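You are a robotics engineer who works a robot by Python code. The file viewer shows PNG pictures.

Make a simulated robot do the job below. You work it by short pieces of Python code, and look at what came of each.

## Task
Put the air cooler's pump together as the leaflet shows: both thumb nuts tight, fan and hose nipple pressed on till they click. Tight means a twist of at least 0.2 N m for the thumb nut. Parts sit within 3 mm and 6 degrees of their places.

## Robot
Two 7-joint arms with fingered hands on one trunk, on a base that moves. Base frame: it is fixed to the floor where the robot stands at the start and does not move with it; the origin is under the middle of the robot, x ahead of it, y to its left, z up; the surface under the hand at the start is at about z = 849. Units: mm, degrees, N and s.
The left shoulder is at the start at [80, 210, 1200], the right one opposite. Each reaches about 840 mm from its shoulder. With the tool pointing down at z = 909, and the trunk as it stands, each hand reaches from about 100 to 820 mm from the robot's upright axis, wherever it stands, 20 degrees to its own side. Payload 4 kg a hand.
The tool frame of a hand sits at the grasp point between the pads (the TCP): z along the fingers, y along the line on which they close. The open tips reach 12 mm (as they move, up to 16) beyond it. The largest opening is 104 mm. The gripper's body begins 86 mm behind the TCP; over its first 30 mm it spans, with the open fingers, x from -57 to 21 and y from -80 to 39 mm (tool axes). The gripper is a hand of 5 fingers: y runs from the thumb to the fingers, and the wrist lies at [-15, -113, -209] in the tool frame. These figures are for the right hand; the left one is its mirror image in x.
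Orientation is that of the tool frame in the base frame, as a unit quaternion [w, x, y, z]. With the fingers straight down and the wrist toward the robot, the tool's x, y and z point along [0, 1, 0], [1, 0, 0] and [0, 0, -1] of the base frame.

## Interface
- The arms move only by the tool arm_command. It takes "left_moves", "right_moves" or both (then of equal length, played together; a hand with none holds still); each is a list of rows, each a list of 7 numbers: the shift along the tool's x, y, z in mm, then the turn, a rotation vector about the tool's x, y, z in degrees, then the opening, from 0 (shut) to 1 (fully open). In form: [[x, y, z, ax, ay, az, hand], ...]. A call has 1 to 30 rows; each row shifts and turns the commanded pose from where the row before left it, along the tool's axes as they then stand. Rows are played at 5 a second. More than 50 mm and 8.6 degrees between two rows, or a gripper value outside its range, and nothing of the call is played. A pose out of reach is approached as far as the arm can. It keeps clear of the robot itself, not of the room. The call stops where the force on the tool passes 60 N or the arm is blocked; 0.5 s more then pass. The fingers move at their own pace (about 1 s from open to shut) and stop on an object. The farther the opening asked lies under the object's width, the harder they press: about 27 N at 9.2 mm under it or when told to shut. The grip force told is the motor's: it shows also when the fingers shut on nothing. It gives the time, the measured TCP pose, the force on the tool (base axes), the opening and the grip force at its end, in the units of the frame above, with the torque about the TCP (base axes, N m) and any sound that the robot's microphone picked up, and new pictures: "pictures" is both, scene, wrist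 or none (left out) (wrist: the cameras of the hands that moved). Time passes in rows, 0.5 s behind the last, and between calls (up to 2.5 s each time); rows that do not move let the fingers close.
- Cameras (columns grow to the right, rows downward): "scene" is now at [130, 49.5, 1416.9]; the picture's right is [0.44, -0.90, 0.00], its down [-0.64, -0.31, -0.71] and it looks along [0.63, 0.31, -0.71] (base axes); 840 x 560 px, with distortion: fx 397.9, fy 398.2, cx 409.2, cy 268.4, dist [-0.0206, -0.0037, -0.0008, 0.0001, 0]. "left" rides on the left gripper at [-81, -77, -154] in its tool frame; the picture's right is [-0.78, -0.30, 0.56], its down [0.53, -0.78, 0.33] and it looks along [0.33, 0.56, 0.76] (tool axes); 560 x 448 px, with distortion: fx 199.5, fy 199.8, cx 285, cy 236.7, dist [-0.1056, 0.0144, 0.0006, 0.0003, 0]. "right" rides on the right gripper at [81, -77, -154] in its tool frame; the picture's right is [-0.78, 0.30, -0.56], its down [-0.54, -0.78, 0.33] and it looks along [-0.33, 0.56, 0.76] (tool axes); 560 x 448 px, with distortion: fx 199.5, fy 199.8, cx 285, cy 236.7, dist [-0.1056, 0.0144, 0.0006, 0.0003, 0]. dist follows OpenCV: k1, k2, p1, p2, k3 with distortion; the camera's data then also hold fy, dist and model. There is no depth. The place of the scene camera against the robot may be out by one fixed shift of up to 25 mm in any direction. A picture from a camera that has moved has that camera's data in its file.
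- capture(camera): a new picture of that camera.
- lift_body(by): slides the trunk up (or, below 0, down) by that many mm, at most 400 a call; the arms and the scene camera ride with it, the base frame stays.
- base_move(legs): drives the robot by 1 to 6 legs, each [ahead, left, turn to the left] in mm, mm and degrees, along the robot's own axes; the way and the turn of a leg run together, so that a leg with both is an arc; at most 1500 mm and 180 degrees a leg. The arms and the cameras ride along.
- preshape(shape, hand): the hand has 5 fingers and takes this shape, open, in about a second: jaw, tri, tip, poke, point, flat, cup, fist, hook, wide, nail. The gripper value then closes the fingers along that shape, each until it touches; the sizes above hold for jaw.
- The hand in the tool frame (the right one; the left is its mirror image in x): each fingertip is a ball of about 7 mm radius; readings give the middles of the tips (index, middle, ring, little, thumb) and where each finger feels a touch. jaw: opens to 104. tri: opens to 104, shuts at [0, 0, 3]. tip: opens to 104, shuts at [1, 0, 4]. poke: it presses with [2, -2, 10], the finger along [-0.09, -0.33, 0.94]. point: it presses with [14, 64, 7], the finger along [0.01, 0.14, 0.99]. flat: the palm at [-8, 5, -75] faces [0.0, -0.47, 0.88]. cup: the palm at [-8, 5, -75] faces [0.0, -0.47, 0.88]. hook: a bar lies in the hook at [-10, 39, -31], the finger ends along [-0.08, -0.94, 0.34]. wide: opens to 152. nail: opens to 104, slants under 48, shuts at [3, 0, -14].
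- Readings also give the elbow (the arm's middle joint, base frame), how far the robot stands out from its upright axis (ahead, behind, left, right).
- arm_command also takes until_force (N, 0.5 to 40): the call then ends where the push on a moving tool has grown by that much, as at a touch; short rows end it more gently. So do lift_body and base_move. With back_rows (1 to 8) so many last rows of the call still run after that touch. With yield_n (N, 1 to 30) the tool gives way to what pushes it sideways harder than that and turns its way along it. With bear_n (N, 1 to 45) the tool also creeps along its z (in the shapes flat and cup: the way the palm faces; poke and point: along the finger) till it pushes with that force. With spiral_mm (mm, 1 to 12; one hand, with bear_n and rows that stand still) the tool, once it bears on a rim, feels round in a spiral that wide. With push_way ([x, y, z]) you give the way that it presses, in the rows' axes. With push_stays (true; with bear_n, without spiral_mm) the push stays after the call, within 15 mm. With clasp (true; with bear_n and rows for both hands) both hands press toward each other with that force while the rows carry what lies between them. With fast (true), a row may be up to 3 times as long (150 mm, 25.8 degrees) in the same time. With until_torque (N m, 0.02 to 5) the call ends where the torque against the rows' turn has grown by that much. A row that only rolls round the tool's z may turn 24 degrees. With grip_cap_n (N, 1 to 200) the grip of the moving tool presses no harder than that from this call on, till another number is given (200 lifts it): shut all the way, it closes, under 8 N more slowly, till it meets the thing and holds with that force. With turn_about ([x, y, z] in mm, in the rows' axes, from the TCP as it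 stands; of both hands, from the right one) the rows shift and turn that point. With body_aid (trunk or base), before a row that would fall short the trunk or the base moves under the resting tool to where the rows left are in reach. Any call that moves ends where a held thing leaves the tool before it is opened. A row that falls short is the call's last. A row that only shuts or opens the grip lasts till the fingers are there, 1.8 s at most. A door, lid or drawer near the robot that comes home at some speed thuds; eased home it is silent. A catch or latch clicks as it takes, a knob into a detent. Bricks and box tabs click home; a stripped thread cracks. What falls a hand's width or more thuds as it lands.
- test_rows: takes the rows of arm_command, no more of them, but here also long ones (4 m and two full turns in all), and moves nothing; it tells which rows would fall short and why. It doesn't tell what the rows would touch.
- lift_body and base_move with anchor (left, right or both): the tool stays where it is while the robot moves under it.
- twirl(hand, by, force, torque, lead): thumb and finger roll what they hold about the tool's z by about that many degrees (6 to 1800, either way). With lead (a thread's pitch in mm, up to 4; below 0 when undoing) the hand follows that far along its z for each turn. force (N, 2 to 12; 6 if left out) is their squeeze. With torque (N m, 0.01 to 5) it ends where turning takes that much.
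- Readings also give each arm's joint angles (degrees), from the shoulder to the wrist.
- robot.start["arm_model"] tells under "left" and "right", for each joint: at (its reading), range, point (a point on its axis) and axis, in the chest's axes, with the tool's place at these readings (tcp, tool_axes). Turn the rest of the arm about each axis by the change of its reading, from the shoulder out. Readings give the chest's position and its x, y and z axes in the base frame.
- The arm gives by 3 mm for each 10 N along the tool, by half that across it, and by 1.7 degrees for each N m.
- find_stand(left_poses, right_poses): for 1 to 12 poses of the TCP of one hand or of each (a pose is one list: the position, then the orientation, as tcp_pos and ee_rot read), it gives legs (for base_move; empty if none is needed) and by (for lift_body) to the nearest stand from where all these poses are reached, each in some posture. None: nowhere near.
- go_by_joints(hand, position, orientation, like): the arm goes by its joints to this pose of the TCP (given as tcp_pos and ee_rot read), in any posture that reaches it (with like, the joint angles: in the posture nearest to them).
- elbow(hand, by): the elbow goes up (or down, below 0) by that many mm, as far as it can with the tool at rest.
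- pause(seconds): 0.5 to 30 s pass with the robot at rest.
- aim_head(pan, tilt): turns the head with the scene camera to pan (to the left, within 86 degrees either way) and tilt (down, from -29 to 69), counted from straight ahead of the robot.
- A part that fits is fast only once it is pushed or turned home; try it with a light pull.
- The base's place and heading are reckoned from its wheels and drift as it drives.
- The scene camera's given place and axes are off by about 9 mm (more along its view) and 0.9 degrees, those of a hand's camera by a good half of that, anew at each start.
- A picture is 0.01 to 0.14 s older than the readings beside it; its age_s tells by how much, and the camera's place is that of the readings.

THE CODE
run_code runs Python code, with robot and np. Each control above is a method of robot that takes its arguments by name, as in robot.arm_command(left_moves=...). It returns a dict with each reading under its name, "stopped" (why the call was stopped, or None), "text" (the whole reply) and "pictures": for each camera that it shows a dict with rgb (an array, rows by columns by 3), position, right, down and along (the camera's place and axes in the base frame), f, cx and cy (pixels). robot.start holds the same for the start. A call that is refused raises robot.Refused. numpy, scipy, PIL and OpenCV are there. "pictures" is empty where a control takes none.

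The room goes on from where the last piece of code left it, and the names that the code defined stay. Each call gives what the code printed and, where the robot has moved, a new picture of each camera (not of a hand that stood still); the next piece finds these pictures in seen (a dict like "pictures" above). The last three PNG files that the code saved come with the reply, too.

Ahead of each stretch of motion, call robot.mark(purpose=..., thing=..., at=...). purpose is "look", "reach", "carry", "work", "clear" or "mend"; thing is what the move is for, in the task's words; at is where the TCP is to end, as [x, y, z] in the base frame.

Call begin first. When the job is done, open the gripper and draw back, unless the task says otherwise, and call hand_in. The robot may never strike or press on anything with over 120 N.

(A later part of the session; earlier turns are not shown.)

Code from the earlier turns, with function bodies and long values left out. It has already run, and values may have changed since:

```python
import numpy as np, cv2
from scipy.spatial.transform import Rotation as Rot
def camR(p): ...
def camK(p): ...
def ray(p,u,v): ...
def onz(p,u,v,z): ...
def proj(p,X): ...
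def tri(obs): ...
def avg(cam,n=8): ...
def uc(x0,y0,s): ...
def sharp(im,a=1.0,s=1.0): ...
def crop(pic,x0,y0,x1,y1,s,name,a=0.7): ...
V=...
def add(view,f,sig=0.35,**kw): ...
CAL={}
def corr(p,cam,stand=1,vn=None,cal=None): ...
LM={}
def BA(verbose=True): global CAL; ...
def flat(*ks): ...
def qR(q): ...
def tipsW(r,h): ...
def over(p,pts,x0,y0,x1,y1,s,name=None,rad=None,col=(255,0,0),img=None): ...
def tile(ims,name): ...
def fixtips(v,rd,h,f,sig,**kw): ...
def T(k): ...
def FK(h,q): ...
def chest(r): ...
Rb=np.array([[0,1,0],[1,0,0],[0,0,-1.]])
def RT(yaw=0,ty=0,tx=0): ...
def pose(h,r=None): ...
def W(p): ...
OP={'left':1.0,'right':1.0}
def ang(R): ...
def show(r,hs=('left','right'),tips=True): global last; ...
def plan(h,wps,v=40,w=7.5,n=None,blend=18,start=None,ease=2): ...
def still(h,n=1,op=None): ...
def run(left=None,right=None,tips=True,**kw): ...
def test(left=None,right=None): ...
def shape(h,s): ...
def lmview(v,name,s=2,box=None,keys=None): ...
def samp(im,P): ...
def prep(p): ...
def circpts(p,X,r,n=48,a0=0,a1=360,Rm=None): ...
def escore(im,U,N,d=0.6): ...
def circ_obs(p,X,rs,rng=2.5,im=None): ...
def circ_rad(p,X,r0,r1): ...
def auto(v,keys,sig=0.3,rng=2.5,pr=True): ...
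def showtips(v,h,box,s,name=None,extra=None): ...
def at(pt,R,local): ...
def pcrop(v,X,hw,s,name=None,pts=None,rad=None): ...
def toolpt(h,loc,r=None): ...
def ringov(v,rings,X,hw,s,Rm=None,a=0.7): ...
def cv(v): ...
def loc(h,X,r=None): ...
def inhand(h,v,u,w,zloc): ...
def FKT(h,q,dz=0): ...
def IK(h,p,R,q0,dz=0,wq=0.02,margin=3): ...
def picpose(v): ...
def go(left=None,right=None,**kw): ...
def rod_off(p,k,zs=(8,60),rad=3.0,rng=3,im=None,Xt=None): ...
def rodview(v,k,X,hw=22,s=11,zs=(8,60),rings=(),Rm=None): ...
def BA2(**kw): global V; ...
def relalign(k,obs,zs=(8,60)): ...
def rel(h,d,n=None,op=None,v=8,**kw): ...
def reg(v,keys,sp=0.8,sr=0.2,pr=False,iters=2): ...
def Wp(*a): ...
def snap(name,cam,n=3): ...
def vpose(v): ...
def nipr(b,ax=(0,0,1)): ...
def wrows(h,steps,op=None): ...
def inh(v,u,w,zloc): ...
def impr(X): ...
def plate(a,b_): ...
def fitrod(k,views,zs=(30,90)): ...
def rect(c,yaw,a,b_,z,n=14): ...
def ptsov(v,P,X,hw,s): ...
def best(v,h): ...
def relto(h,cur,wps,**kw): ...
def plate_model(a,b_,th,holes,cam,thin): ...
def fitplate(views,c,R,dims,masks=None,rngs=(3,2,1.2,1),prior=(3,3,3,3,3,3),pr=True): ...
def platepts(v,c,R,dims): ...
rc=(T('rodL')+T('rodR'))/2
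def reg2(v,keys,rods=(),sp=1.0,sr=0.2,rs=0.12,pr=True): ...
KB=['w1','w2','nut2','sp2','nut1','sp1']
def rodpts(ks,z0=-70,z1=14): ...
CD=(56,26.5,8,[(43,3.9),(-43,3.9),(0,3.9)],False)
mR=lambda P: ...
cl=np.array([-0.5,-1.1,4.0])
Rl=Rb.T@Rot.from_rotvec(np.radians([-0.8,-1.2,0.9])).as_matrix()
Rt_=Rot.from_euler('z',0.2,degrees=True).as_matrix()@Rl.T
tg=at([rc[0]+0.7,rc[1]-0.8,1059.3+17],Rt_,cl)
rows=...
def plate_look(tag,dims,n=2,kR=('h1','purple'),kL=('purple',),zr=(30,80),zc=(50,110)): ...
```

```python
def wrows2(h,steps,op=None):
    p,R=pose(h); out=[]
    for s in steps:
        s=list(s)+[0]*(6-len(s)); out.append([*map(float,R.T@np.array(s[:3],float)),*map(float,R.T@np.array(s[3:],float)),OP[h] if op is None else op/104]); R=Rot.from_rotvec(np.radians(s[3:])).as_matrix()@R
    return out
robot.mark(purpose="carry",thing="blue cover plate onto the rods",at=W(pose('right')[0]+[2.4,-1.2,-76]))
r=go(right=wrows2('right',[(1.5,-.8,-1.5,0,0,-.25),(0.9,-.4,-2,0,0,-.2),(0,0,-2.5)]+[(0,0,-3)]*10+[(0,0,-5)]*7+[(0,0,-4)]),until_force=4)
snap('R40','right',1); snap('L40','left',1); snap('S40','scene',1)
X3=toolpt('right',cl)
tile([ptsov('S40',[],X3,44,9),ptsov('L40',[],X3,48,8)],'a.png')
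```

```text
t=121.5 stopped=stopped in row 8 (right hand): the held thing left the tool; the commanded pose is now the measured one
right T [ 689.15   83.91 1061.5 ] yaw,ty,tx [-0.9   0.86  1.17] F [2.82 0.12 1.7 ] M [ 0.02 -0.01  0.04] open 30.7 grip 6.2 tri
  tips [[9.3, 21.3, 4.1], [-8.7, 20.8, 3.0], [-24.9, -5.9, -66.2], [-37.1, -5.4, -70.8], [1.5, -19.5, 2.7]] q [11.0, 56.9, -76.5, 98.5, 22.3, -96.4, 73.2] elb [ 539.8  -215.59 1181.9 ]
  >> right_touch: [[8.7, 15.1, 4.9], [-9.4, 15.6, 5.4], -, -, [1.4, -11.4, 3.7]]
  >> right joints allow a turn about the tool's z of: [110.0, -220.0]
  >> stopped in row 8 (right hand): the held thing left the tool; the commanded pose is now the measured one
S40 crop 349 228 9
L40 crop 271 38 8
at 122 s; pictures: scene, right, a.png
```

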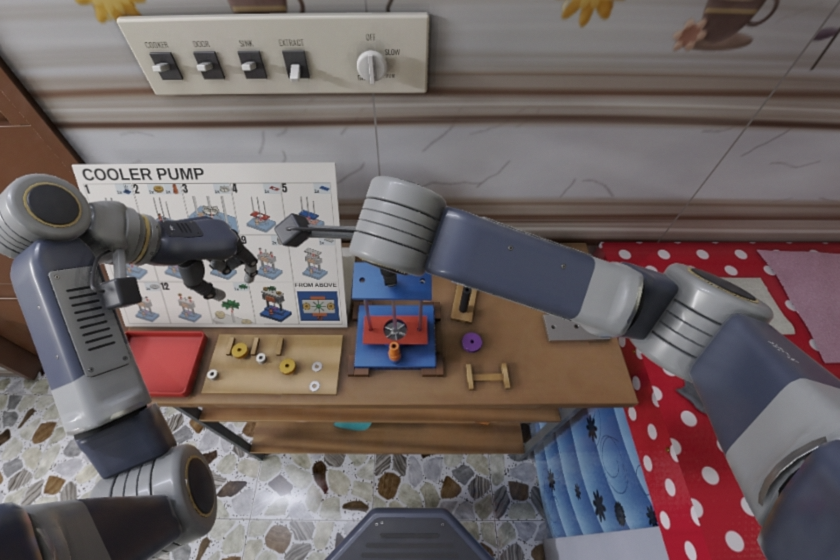

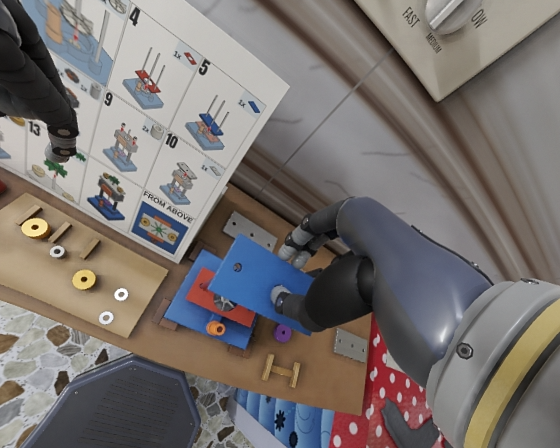

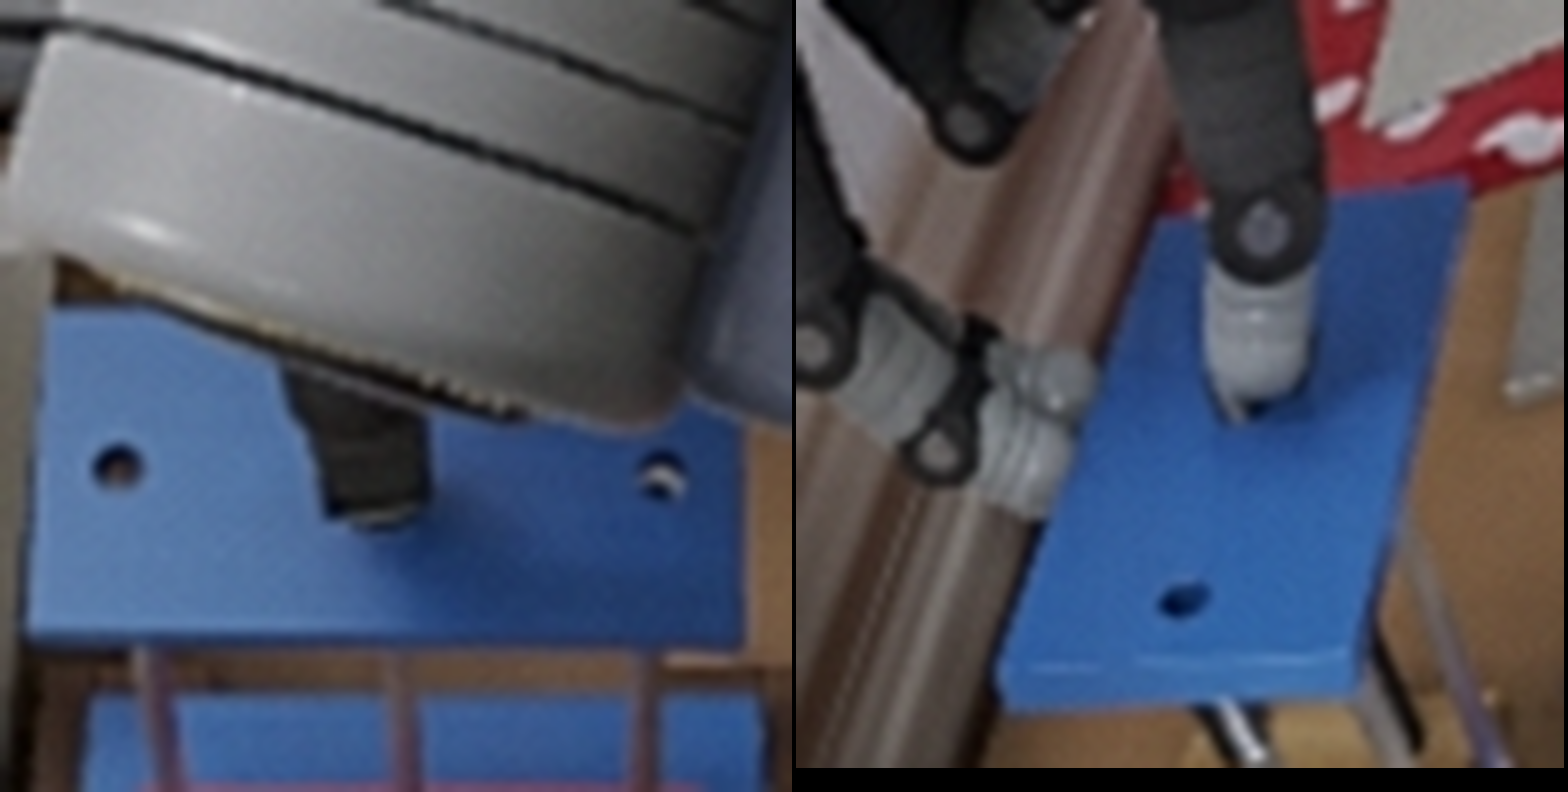

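```python
snap('R40','right',3); snap('L40','left',3); snap('S40','scene',3)
reg2('L40',KB+['purple'],[]); reg2('S40',KB+['purple'],[]); reg2('R40',KB+['h1','purple'],[])
for v in ('L39','L40','S39','S40'):
    p=cv(v); print(v,[(k,rod_off(p,k,zs,rng=8)[0].round(1).tolist()) for k in ('rodL','rodC','rodR') for zs in ((45,80),(100,140))])
pv,Rv=vpose('R40'); print(pv)
R=Rot.from_rotvec(np.radians([0,-14,0])).as_matrix(); c=np.array([680,86,1051.])
m={'R40':mR,'L40':lambda P:~((np.abs(P[:,1])<8)),'S40':lambda P:(P[:,1]>40)|(P[:,0]<5)&(np.abs(P[:,1])>10)}
c1,R1_=fitplate(['R40','L40','S40'],c,R,CD,m,rngs=(6,5,3,2,1.2,1),prior=(9,9,9,9,9,9))
print(' holes',*[c1+R1_@[0,y,0]-T(k) for y,k in ((43,'rodL'),(0,'rodC'),(-43,'rodR'))])
RP=rodpts(['rodL','rodC','rodR'],z0=-150,z1=1)
tile([ptsov('S40',np.vstack([platepts('S40',c1,R1_,CD),RP]),Wp(*c1)-[0,0,60],64,6),ptsov('L40',np.vstack([platepts('L40',c1,R1_,CD),RP]),Wp(*c1)-[0,0,60],84,5)],'a.png')
tile([ptsov('R40',np.vstack([platepts('R40',c1,R1_,CD),RP]),Wp(*c1)+Wp(0,20,-8),66,7)],'b.png')
```

```text
L40 reg [-2.16  0.8   0.1  -0.04  0.1   0.08] med 0.23 [('w2', 1.0)] rods []
S40 reg [-0.19 -0.13  0.43 -0.04  0.    0.1 ] med 0.14 [] rods []
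R40 reg [-2.59  1.5   1.03 -0.12 -0.03 -0.11] med 0.63 [('nut1', 1.1), ('sp1', 1.2), ('purple', 0.9)] rods []
L39 [('rodL', [0.0, -0.0]), ('rodL', [0.2, -0.1]), ('rodC', [0.1, -0.0]), ('rodC', [0.2, -0.1]), ('rodR', [-2.8, 1.2]), ('rodR', [0.1, -0.1])]
L40 [('rodL', [2.3, -1.3]), ('rodL', [1.6, -0.9]), ('rodC', [5.5, -2.7]), ('rodC', [1.7, -0.8]), ('rodR', [-2.6, 1.1]), ('rodR', [1.5, -0.6])]
S39 [('rodL', [-0.3, 0.1]), ('rodL', [-3.5, 0.6]), ('rodC', [-0.3, 0.0]), ('rodC', [-0.2, 0.0]), ('rodR', [0.1, 0.0]), ('rodR', [4.6, 0.2])]
S40 [('rodL', [-1.4, 0.3]), ('rodL', [-4.3, 0.8]), ('rodC', [-1.1, 0.1]), ('rodC', [-0.7, 0.0]), ('rodR', [-0.0, -0.0]), ('rodR', [4.1, 0.2])]
[ 687.68   86.64 1062.1 ]
fit c [ 678.14   86.44 1052.38] rot(n,t,z) [  1.71 -15.23   0.8 ] npts [40, 67, 46] med 0.20
 holes [-7.92  0.02 10.19] [-7.16  0.04 -6.66] [-6.5   0.06  7.75]
S40 crop 329 237 6
L40 crop 259 39 5
R40 crop 190 214 7
at 122 s; pictures: a.png, b.png
```

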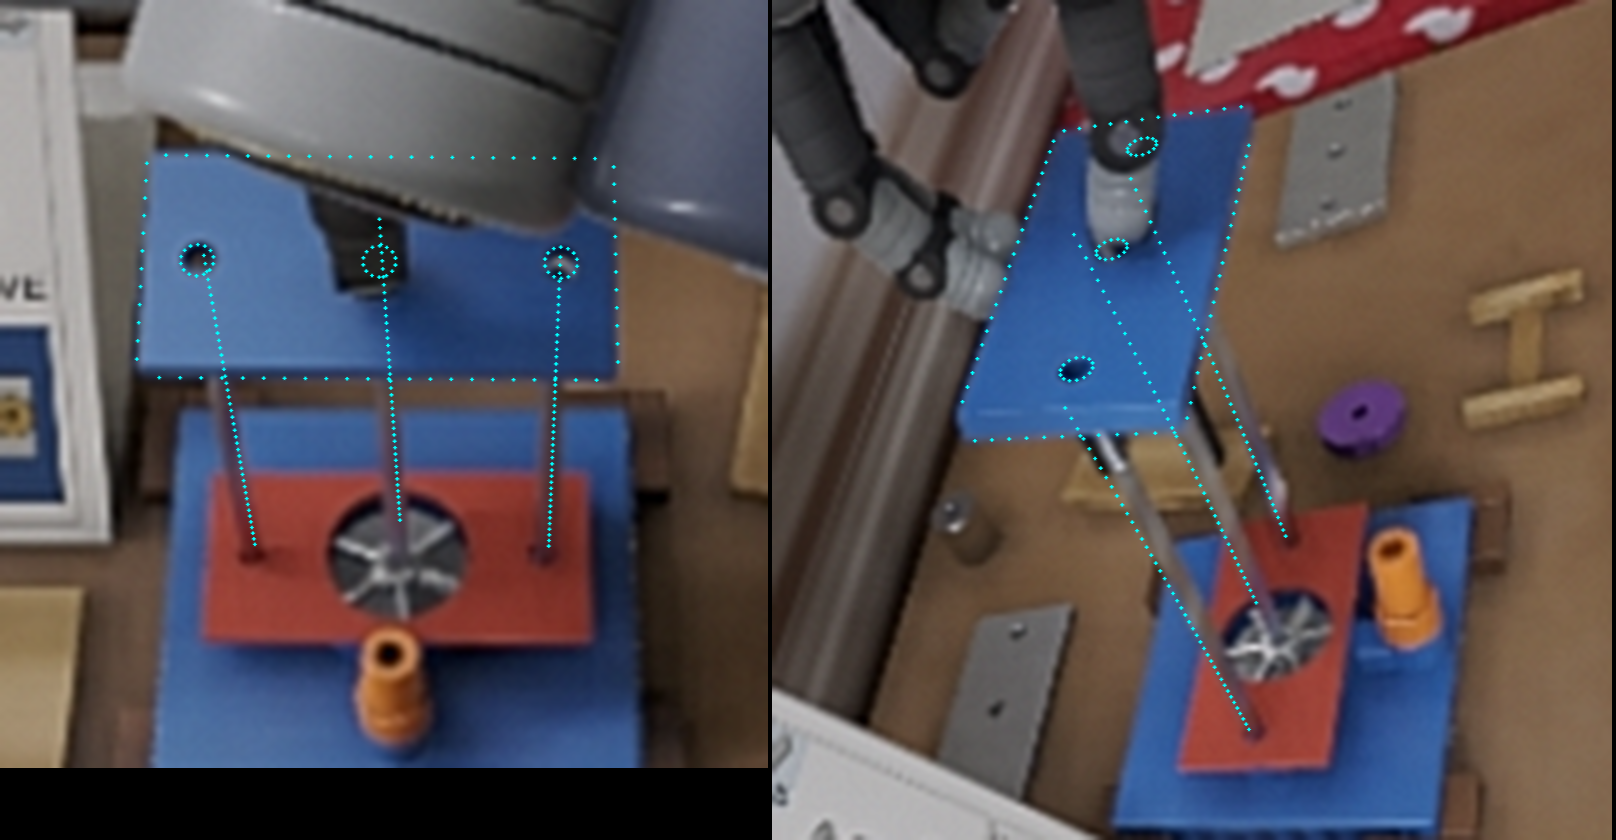

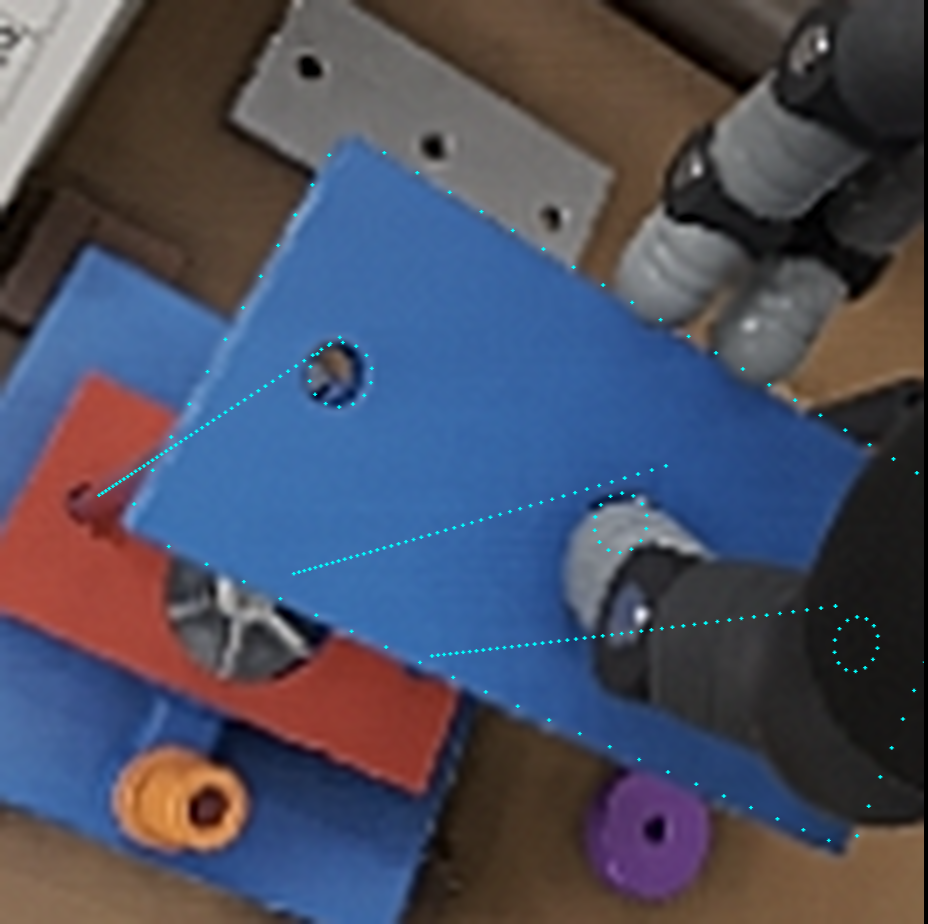

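```python
robot.mark(purpose="mend",thing="blue cover plate (slipped in the grip on the shaft)",at=W(pose('right')[0]+[6,0,-2]))
r=go(right=wrows2('right',[(2,0,-.6),(2,0,-.7),(2,0,-.7)],op=25))
snap('R41','right',1); snap('L41','left',2); snap('S41','scene',2)
reg2('L41',KB+['purple'],[]); reg2('S41',KB+['purple'],[]); reg2('R41',KB+['h1','purple'],[])
m={k.replace('40','41'):f_ for k,f_ in m.items()}
c1,R1_=fitplate(['R41','L41','S41'],c1+[6,0,-2],R1_,CD,m,rngs=(4,3,2,1.2,1),prior=(9,9,9,9,9,9))
print(' holes',*[c1+R1_@[0,y,-8]-T(k) for y,k in ((43,'rodL'),(0,'rodC'),(-43,'rodR'))])
tile([ptsov('S41',np.vstack([platepts('S41',c1,R1_,CD),RP]),Wp(*c1)-[0,0,60],64,6),ptsov('L41',np.vstack([platepts('L41',c1,R1_,CD),RP]),Wp(*c1)-[0,0,60],84,5)],'a.png')
```

```text
t=122.7 stopped=None
right T [ 695.23   84.2  1059.1 ] yaw,ty,tx [-0.9   0.79  1.26] F [ 0.34 -0.23  0.1 ] M [ 0.01 -0.   -0.01] open 24.9 grip 0.1 tri
  tips [[9.1, 20.0, 4.2], [-9.2, 19.9, 4.6], [-24.3, -7.5, -55.7], [-35.9, -9.0, -61.4], [0.2, -21.9, 3.1]] q [11.0, 57.0, -76.2, 97.3, 22.5, -95.5, 72.5] elb [ 538.7  -216.24 1181.  ]
  >> right_touch: [-, [-8.6, 13.9, 5.7], -, -, -]
  >> right joints allow a turn about the tool's z of: [110.0, -210.0]
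L41 reg [-1.74  0.55  0.45 -0.04  0.14  0.14] med 0.25 [] rods []
S41 reg [-0.15 -0.1   0.38 -0.04 -0.01  0.11] med 0.17 [] rods []
R41 reg [-3.61  2.55 -0.05 -0.22 -0.04 -0.  ] med 0.54 [('sp2', 0.7), ('nut1', 1.1), ('sp1', 1.8), ('h1', 0.7)] rods []
fit c [ 682.76   86.82 1050.44] rot(n,t,z) [  3.3  -13.4    0.45] npts [47, 76, 55] med 0.20
 holes [-1.31  0.82  1.7 ] [ -0.69   0.89 -16.37] [-0.17  0.96 -3.19]
S41 crop 329 235 6
L41 crop 256 41 5
at 123 s; pictures: scene, right, a.png
```

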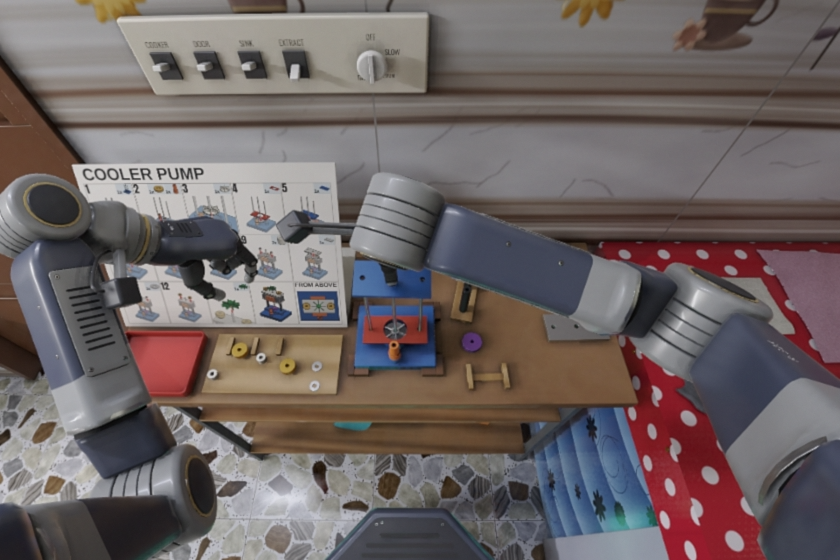

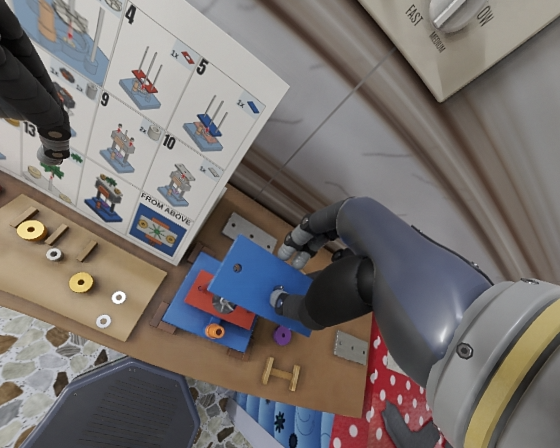

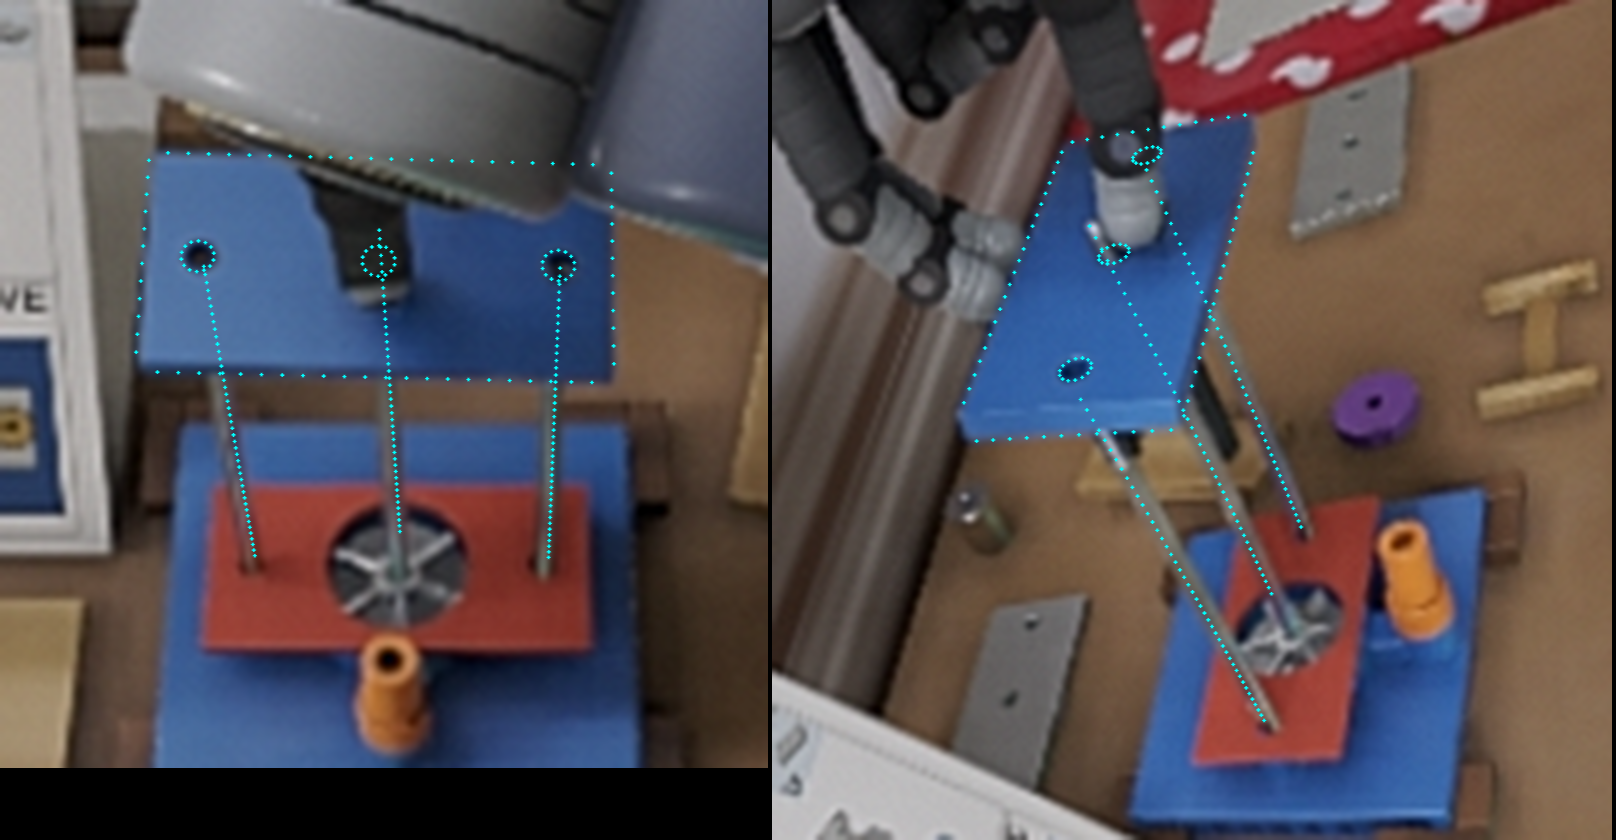

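```python
robot.mark(purpose="clear",thing="blue cover plate",at=W(pose('right')[0]))
r=go(right=still('right',1,40)+still('right',2,40))
snap('R42','right',1); snap('L42','left',2); snap('S42','scene',2)
CAL['L42']=CAL['L41']; CAL['S42']=CAL['S41']
P=rect([685,86.8],0,56,26.5,896.5)
tile([ptsov('S42',P,Wp(*c1)-[0,0,80],64,6),ptsov('L42',P,Wp(*c1)-[0,0,70],84,5)],'a.png')
```

```text
t=123.8 stopped=None
right T [ 695.29   84.07 1059.2 ] yaw,ty,tx [-0.9   0.79  1.26] F [ 0.17 -0.7   0.7 ] M [-0.01  0.04  0.  ] open 39.4 grip 0.1 tri
  tips [[8.1, 27.9, 3.6], [-8.8, 28.7, 3.6], [-25.0, -6.7, -55.6], [-35.9, -9.0, -61.4], [0.3, -28.3, 3.4]] q [11.0, 57.0, -76.2, 97.2, 22.5, -95.5, 72.5] elb [ 538.7  -216.24 1181.  ]
  >> left_mean force: [0.19, -0.01, 0.15]
  >> right_mean force: [-0.03, -0.01, 0.18]
  >> right joints allow a turn about the tool's z of: [110.0, -210.0]
  >> heard: thud
S42 crop 329 242 6
L42 crop 259 46 5
at 124 s; pictures: scene, right, a.png
```

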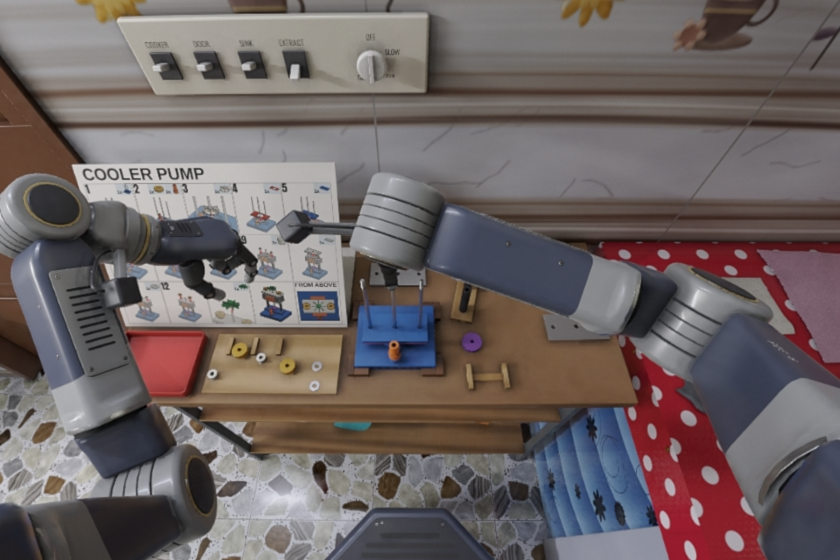

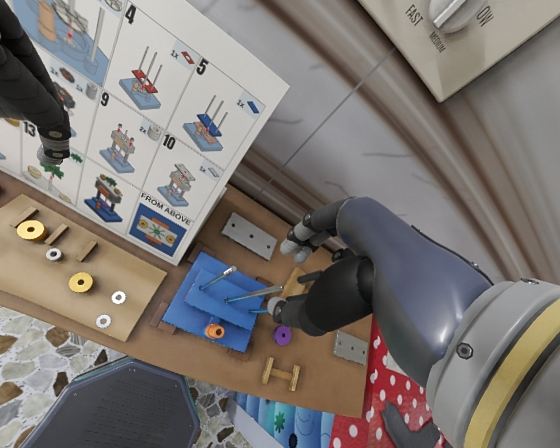

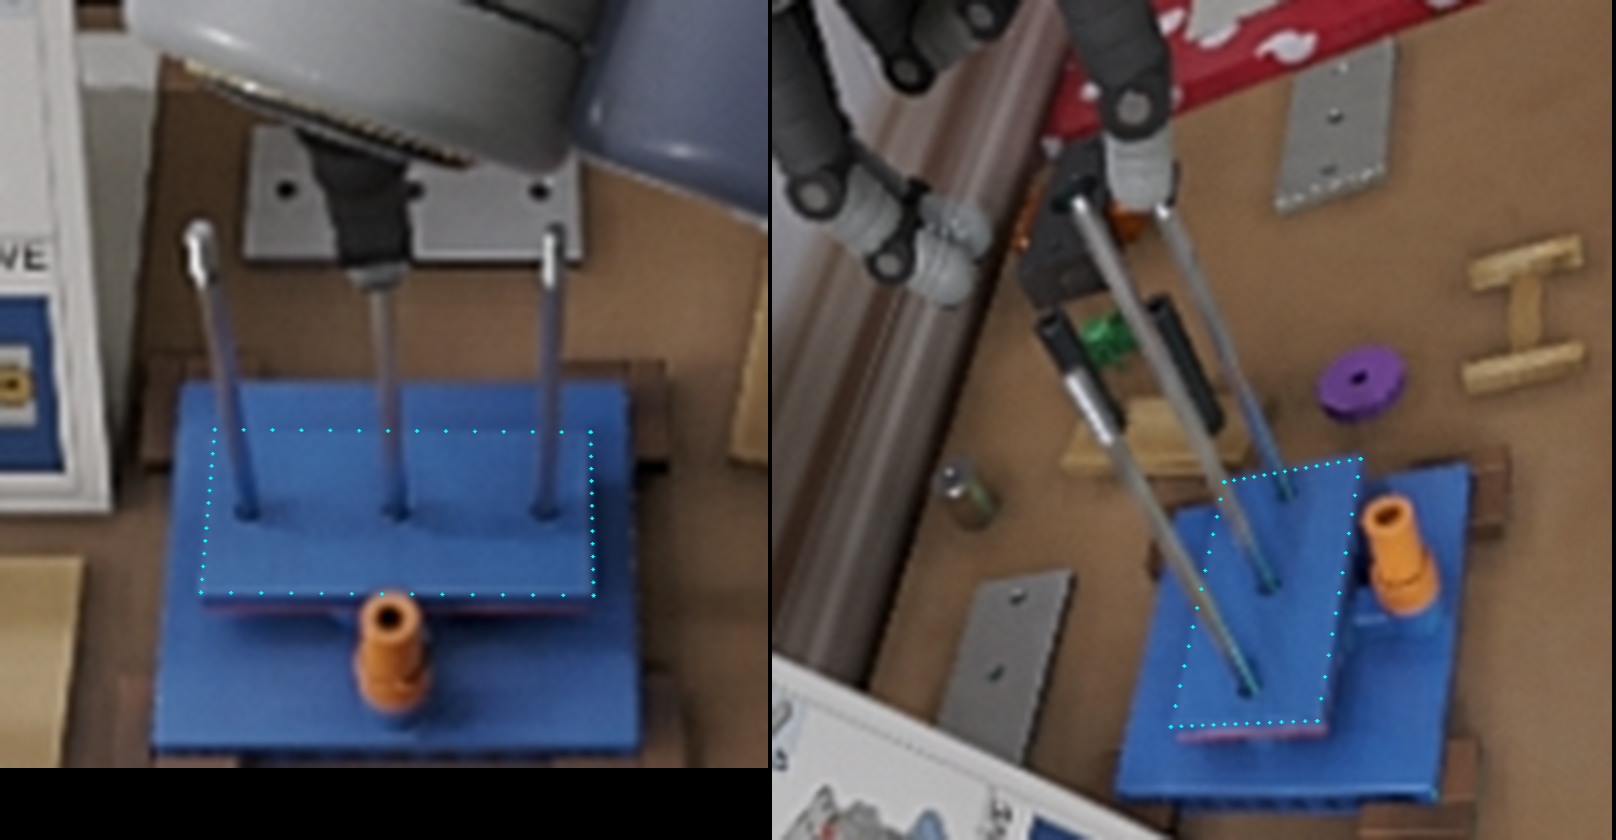

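```python
p0,R0_=pose('right'); t1=T('tube1'); t2=T('tube2'); print(t1,t2)
Rt1=RT(30); hov=np.array([t1[0],t1[1],958])
rows=plan('right',[(p0+[0,0,22],R0_,40),((725,-10,1078),RT(22),34),((t1[0],t1[1],1020),Rt1,32),(hov,Rt1,32)],v=34,blend=16)
robot.mark(purpose="reach",thing="black spacer tube",at=W(hov))
r=go(right=rows)
snap('R43','right',3); snap('L43','left',2); snap('S43','scene',2)
reg2('R43',['purple','tube1','h1','h2','h3','w1','w2','nut2','g1']); print(vpose('R43')[0]-hov,ang(vpose('R43')[1]))
reg2('L43',KB+['purple'],[]); reg2('S43',KB+['purple'],[])
sh={k:fitrod(k,['R43','L43','S43','L42','S42'],zs=(40,100)) for k in ('rodL','rodC','rodR')}
tile([ringov('R43',[(LM['tube1'],7),(LM['tube1']-[0,0,71],7),(LM['tube2'],7)],LM['tube1']-[0,0,25],56,8)],'a.png')
```

```text
[740.83 -39.02 931.53] [793.28 -50.8  931.51]
t=126.8 stopped=None
right T [738.05 -37.11 960.5 ] yaw,ty,tx [29.93 -0.14 -0.29] F [ 1.1 -0.2 -0.6] M [-0.01  0.    0.03] open 33.5 grip 0.1 tri
  tips [[9.0, 23.2, 4.8], [-8.3, 22.4, 2.9], [-25.0, -6.7, -55.6], [-35.9, -7.4, -61.2], [-0.3, -24.0, 3.9]] q [46.4, 47.8, -88.6, 90.8, 37.6, -55.4, 16.6] elb [ 437.87 -324.65 1148.6 ]
  >> right joints allow a turn about the tool's z of: [170.0, -160.0]
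R43 reg [-0.32 -1.42  0.85  0.15  0.23 -0.03] med 0.21 [] rods []
[-2.76  2.17  2.87] [29.99  0.13 -0.23]
L43 reg [-0.84  0.2   0.84 -0.06  0.09  0.12] med 0.28 [] rods []
S43 reg [-0.16 -0.09  0.33 -0.04  0.    0.09] med 0.18 [] rods []
rodL [-1.46  0.81] res [ 0.12  0.05 -0.15  0.2  -0.1 ]
rodC [-1.01  0.74] res [ 0.09  0.01 -0.07  0.21 -0.17]
rodR [-0.43  0.66] res [-0.09  0.17  0.2  -3.08  0.05]
crop 206 230 8
at 127 s; pictures: scene, right, a.png
```

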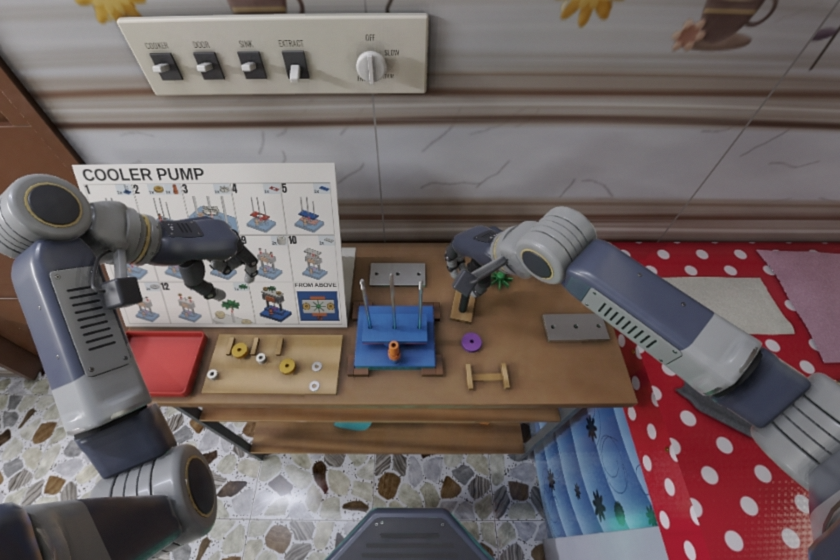

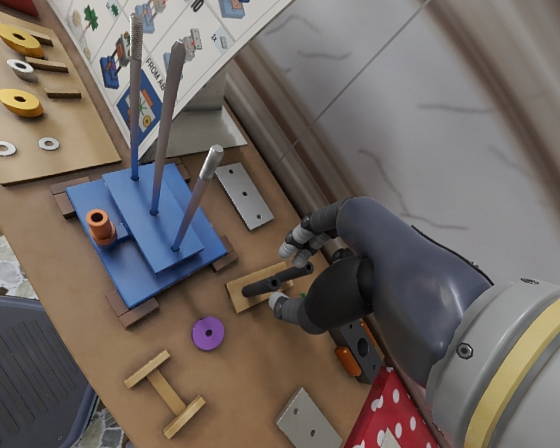

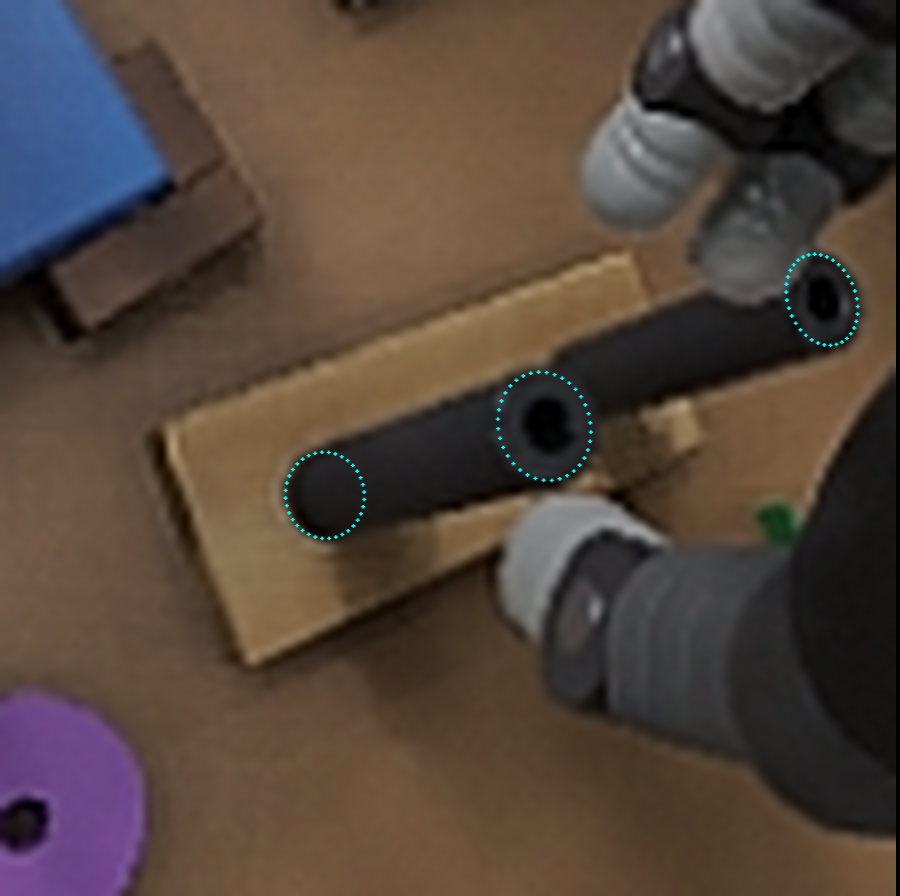

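```python
for k,tt in (('rodL',(683.85,130.2)),('rodC',(684.3,87.15)),('rodR',(684.9,44.1))): LM[k]=Wp(*tt,T(k)[2])
rc=(T('rodL')+T('rodR'))/2; ry=0.7
tg=at([t1[0],t1[1],919.5],Rt1,[0.2,1.3,4])
robot.mark(purpose="reach",thing="black spacer tube",at=W(tg))
r=go(right=relto('right',best('R43','right'),[(tg+[0,0,22],Rt1,30),(tg,Rt1,26)],v=12,blend=4),tips=False)
snap('R44','right',2); reg2('R44',['purple','tube1','h1','h2','h3','w1','w2','g1']); e=vpose('R44')[0]-tg; print(e)
tile([ringov('R44',[(LM['tube1'],7),(LM['tube1']-[0,0,71],7)],LM['tube1']-[0,0,25],50,8)],'a.png')
```

```text
t=128.4 stopped=None
right T [743.57 -40.34 921.8 ] yaw,ty,tx [29.93  0.14  0.29] F [-0.3   0.33 -0.5 ] M [ 0.02 -0.01 -0.03] open 27.2 grip 0.0 tri
  >> right joints allow a turn about the tool's z of: [170.0, -120.0]
R44 reg [-3.37 -0.46  0.69 -0.   -0.41  0.3 ] med 0.52 [('w1', 1.1), ('w2', 12.3), ('g1', 0.9)] rods []
[ 1.93 -0.54 -0.66]
crop 225 229 8
at 128 s; pictures: scene, right, a.png
```

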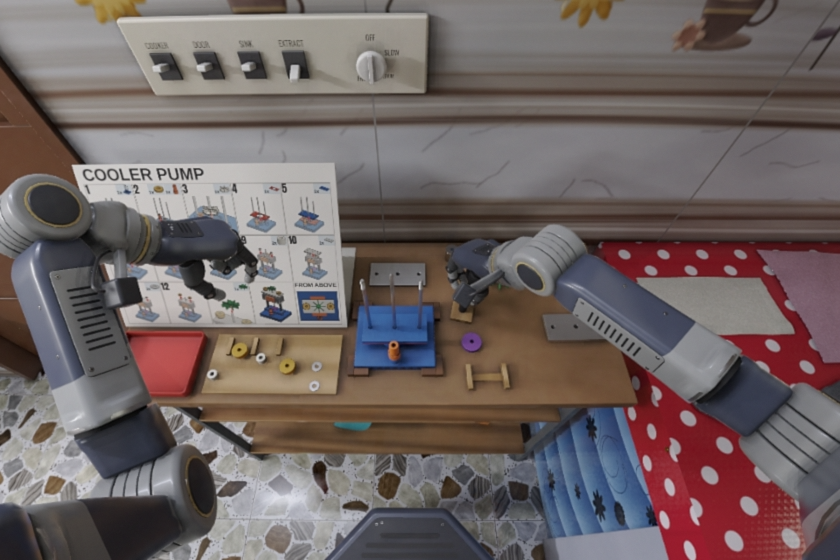

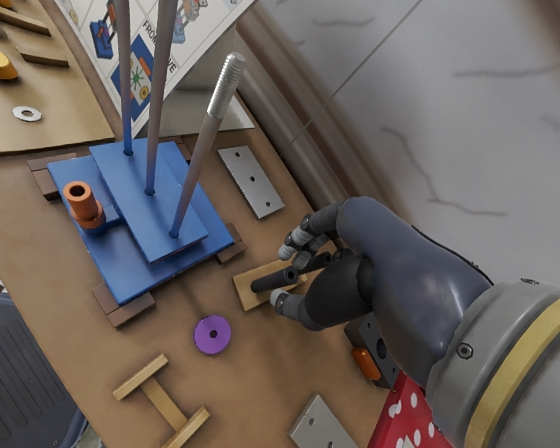

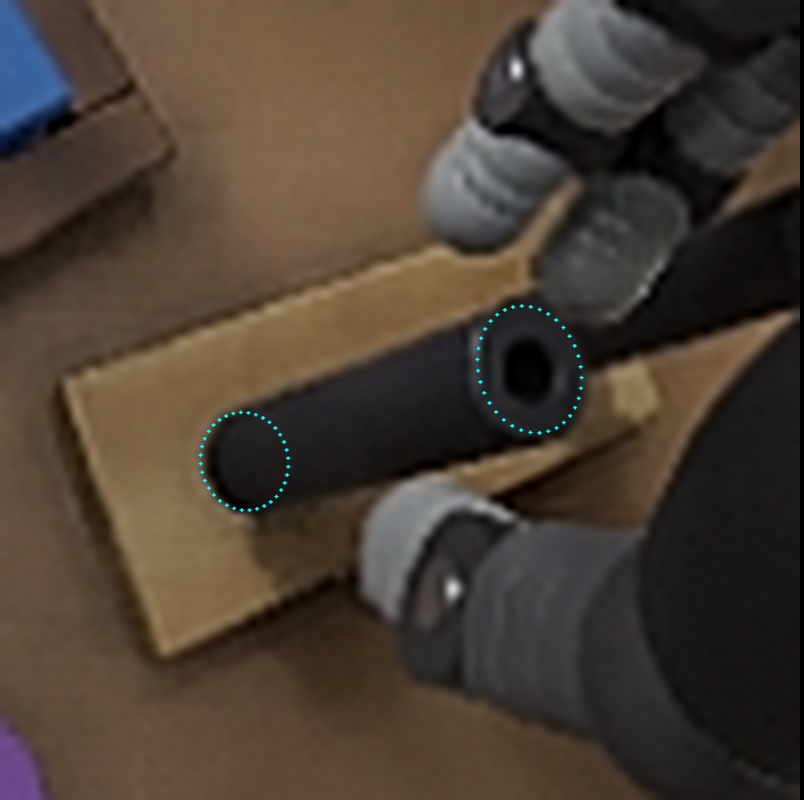

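```python
r=go(right=wrows2('right',[(-2.3,0.6,0)],op=22)+still('right',1,0),grip_cap_n=7)
robot.mark(purpose="carry",thing="black spacer tube",at=W(pose('right')[0]+[0,0,40]))
r=go(right=wrows2('right',[(0,0,4),(0,0,10),(0,0,14),(0,0,12)]))
snap('R45','right',2); snap('L45','left',2); CAL['L45']=CAL['L43']
X=LM['tube1']+[0,0,40]
tile([ringov('R45',[(X,7),(X-[0,0,71],7)],X-[0,0,25],50,8),ringov('L45',[(X,7),(X-[0,0,71],7)],X-[0,0,35],36,11)],'a.png')
```

```text
t=129.8 stopped=None
right T [741.68 -39.95 922.3 ] yaw,ty,tx [29.93  0.14  0.29] F [ 0.05 -0.44 -0.6 ] M [ 0.02 -0.01  0.01] open 8.3 grip 6.8 tri
  tips [[9.3, 7.7, 3.6], [-8.9, 11.5, 3.5], [-25.3, -6.2, -57.7], [-35.9, -7.8, -64.8], [-0.3, -13.3, 3.3]] q [46.2, 44.6, -90.0, 85.2, 36.5, -50.5, 14.0] elb [ 428.94 -317.69 1139.6 ]
  >> right_touch: [[4.3, 6.2, 4.5], [-6.5, 7.1, 4.3], -, -, [-1.9, -6.7, 3.3]]
  >> right joints allow a turn about the tool's z of: [170.0, -130.0]
t=131.1 stopped=None
right T [740.95 -40.21 960.9 ] yaw,ty,tx [29.93  0.18  0.19] F [-0.15  0.16  0.1 ] M [-0.03  0.    0.03] open 6.4 grip 6.6 tri
  tips [[8.9, 7.8, 3.7], [-9.3, 11.1, 4.0], [-24.5, -6.0, -65.3], [-37.0, -6.1, -70.3], [-0.3, -13.3, 3.3]] q [45.9, 48.6, -88.1, 90.3, 39.0, -55.9, 16.3] elb [ 440.65 -325.47 1149.3 ]
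  >> right_touch: [[4.2, 4.9, 4.1], [-7.3, 7.2, 3.7], -, -, [-2.3, -6.4, 3.3]]
  >> right joints allow a turn about the tool's z of: [170.0, -160.0]
crop 227 229 8
crop 298 68 11
at 131 s; pictures: scene, right, a.png
```

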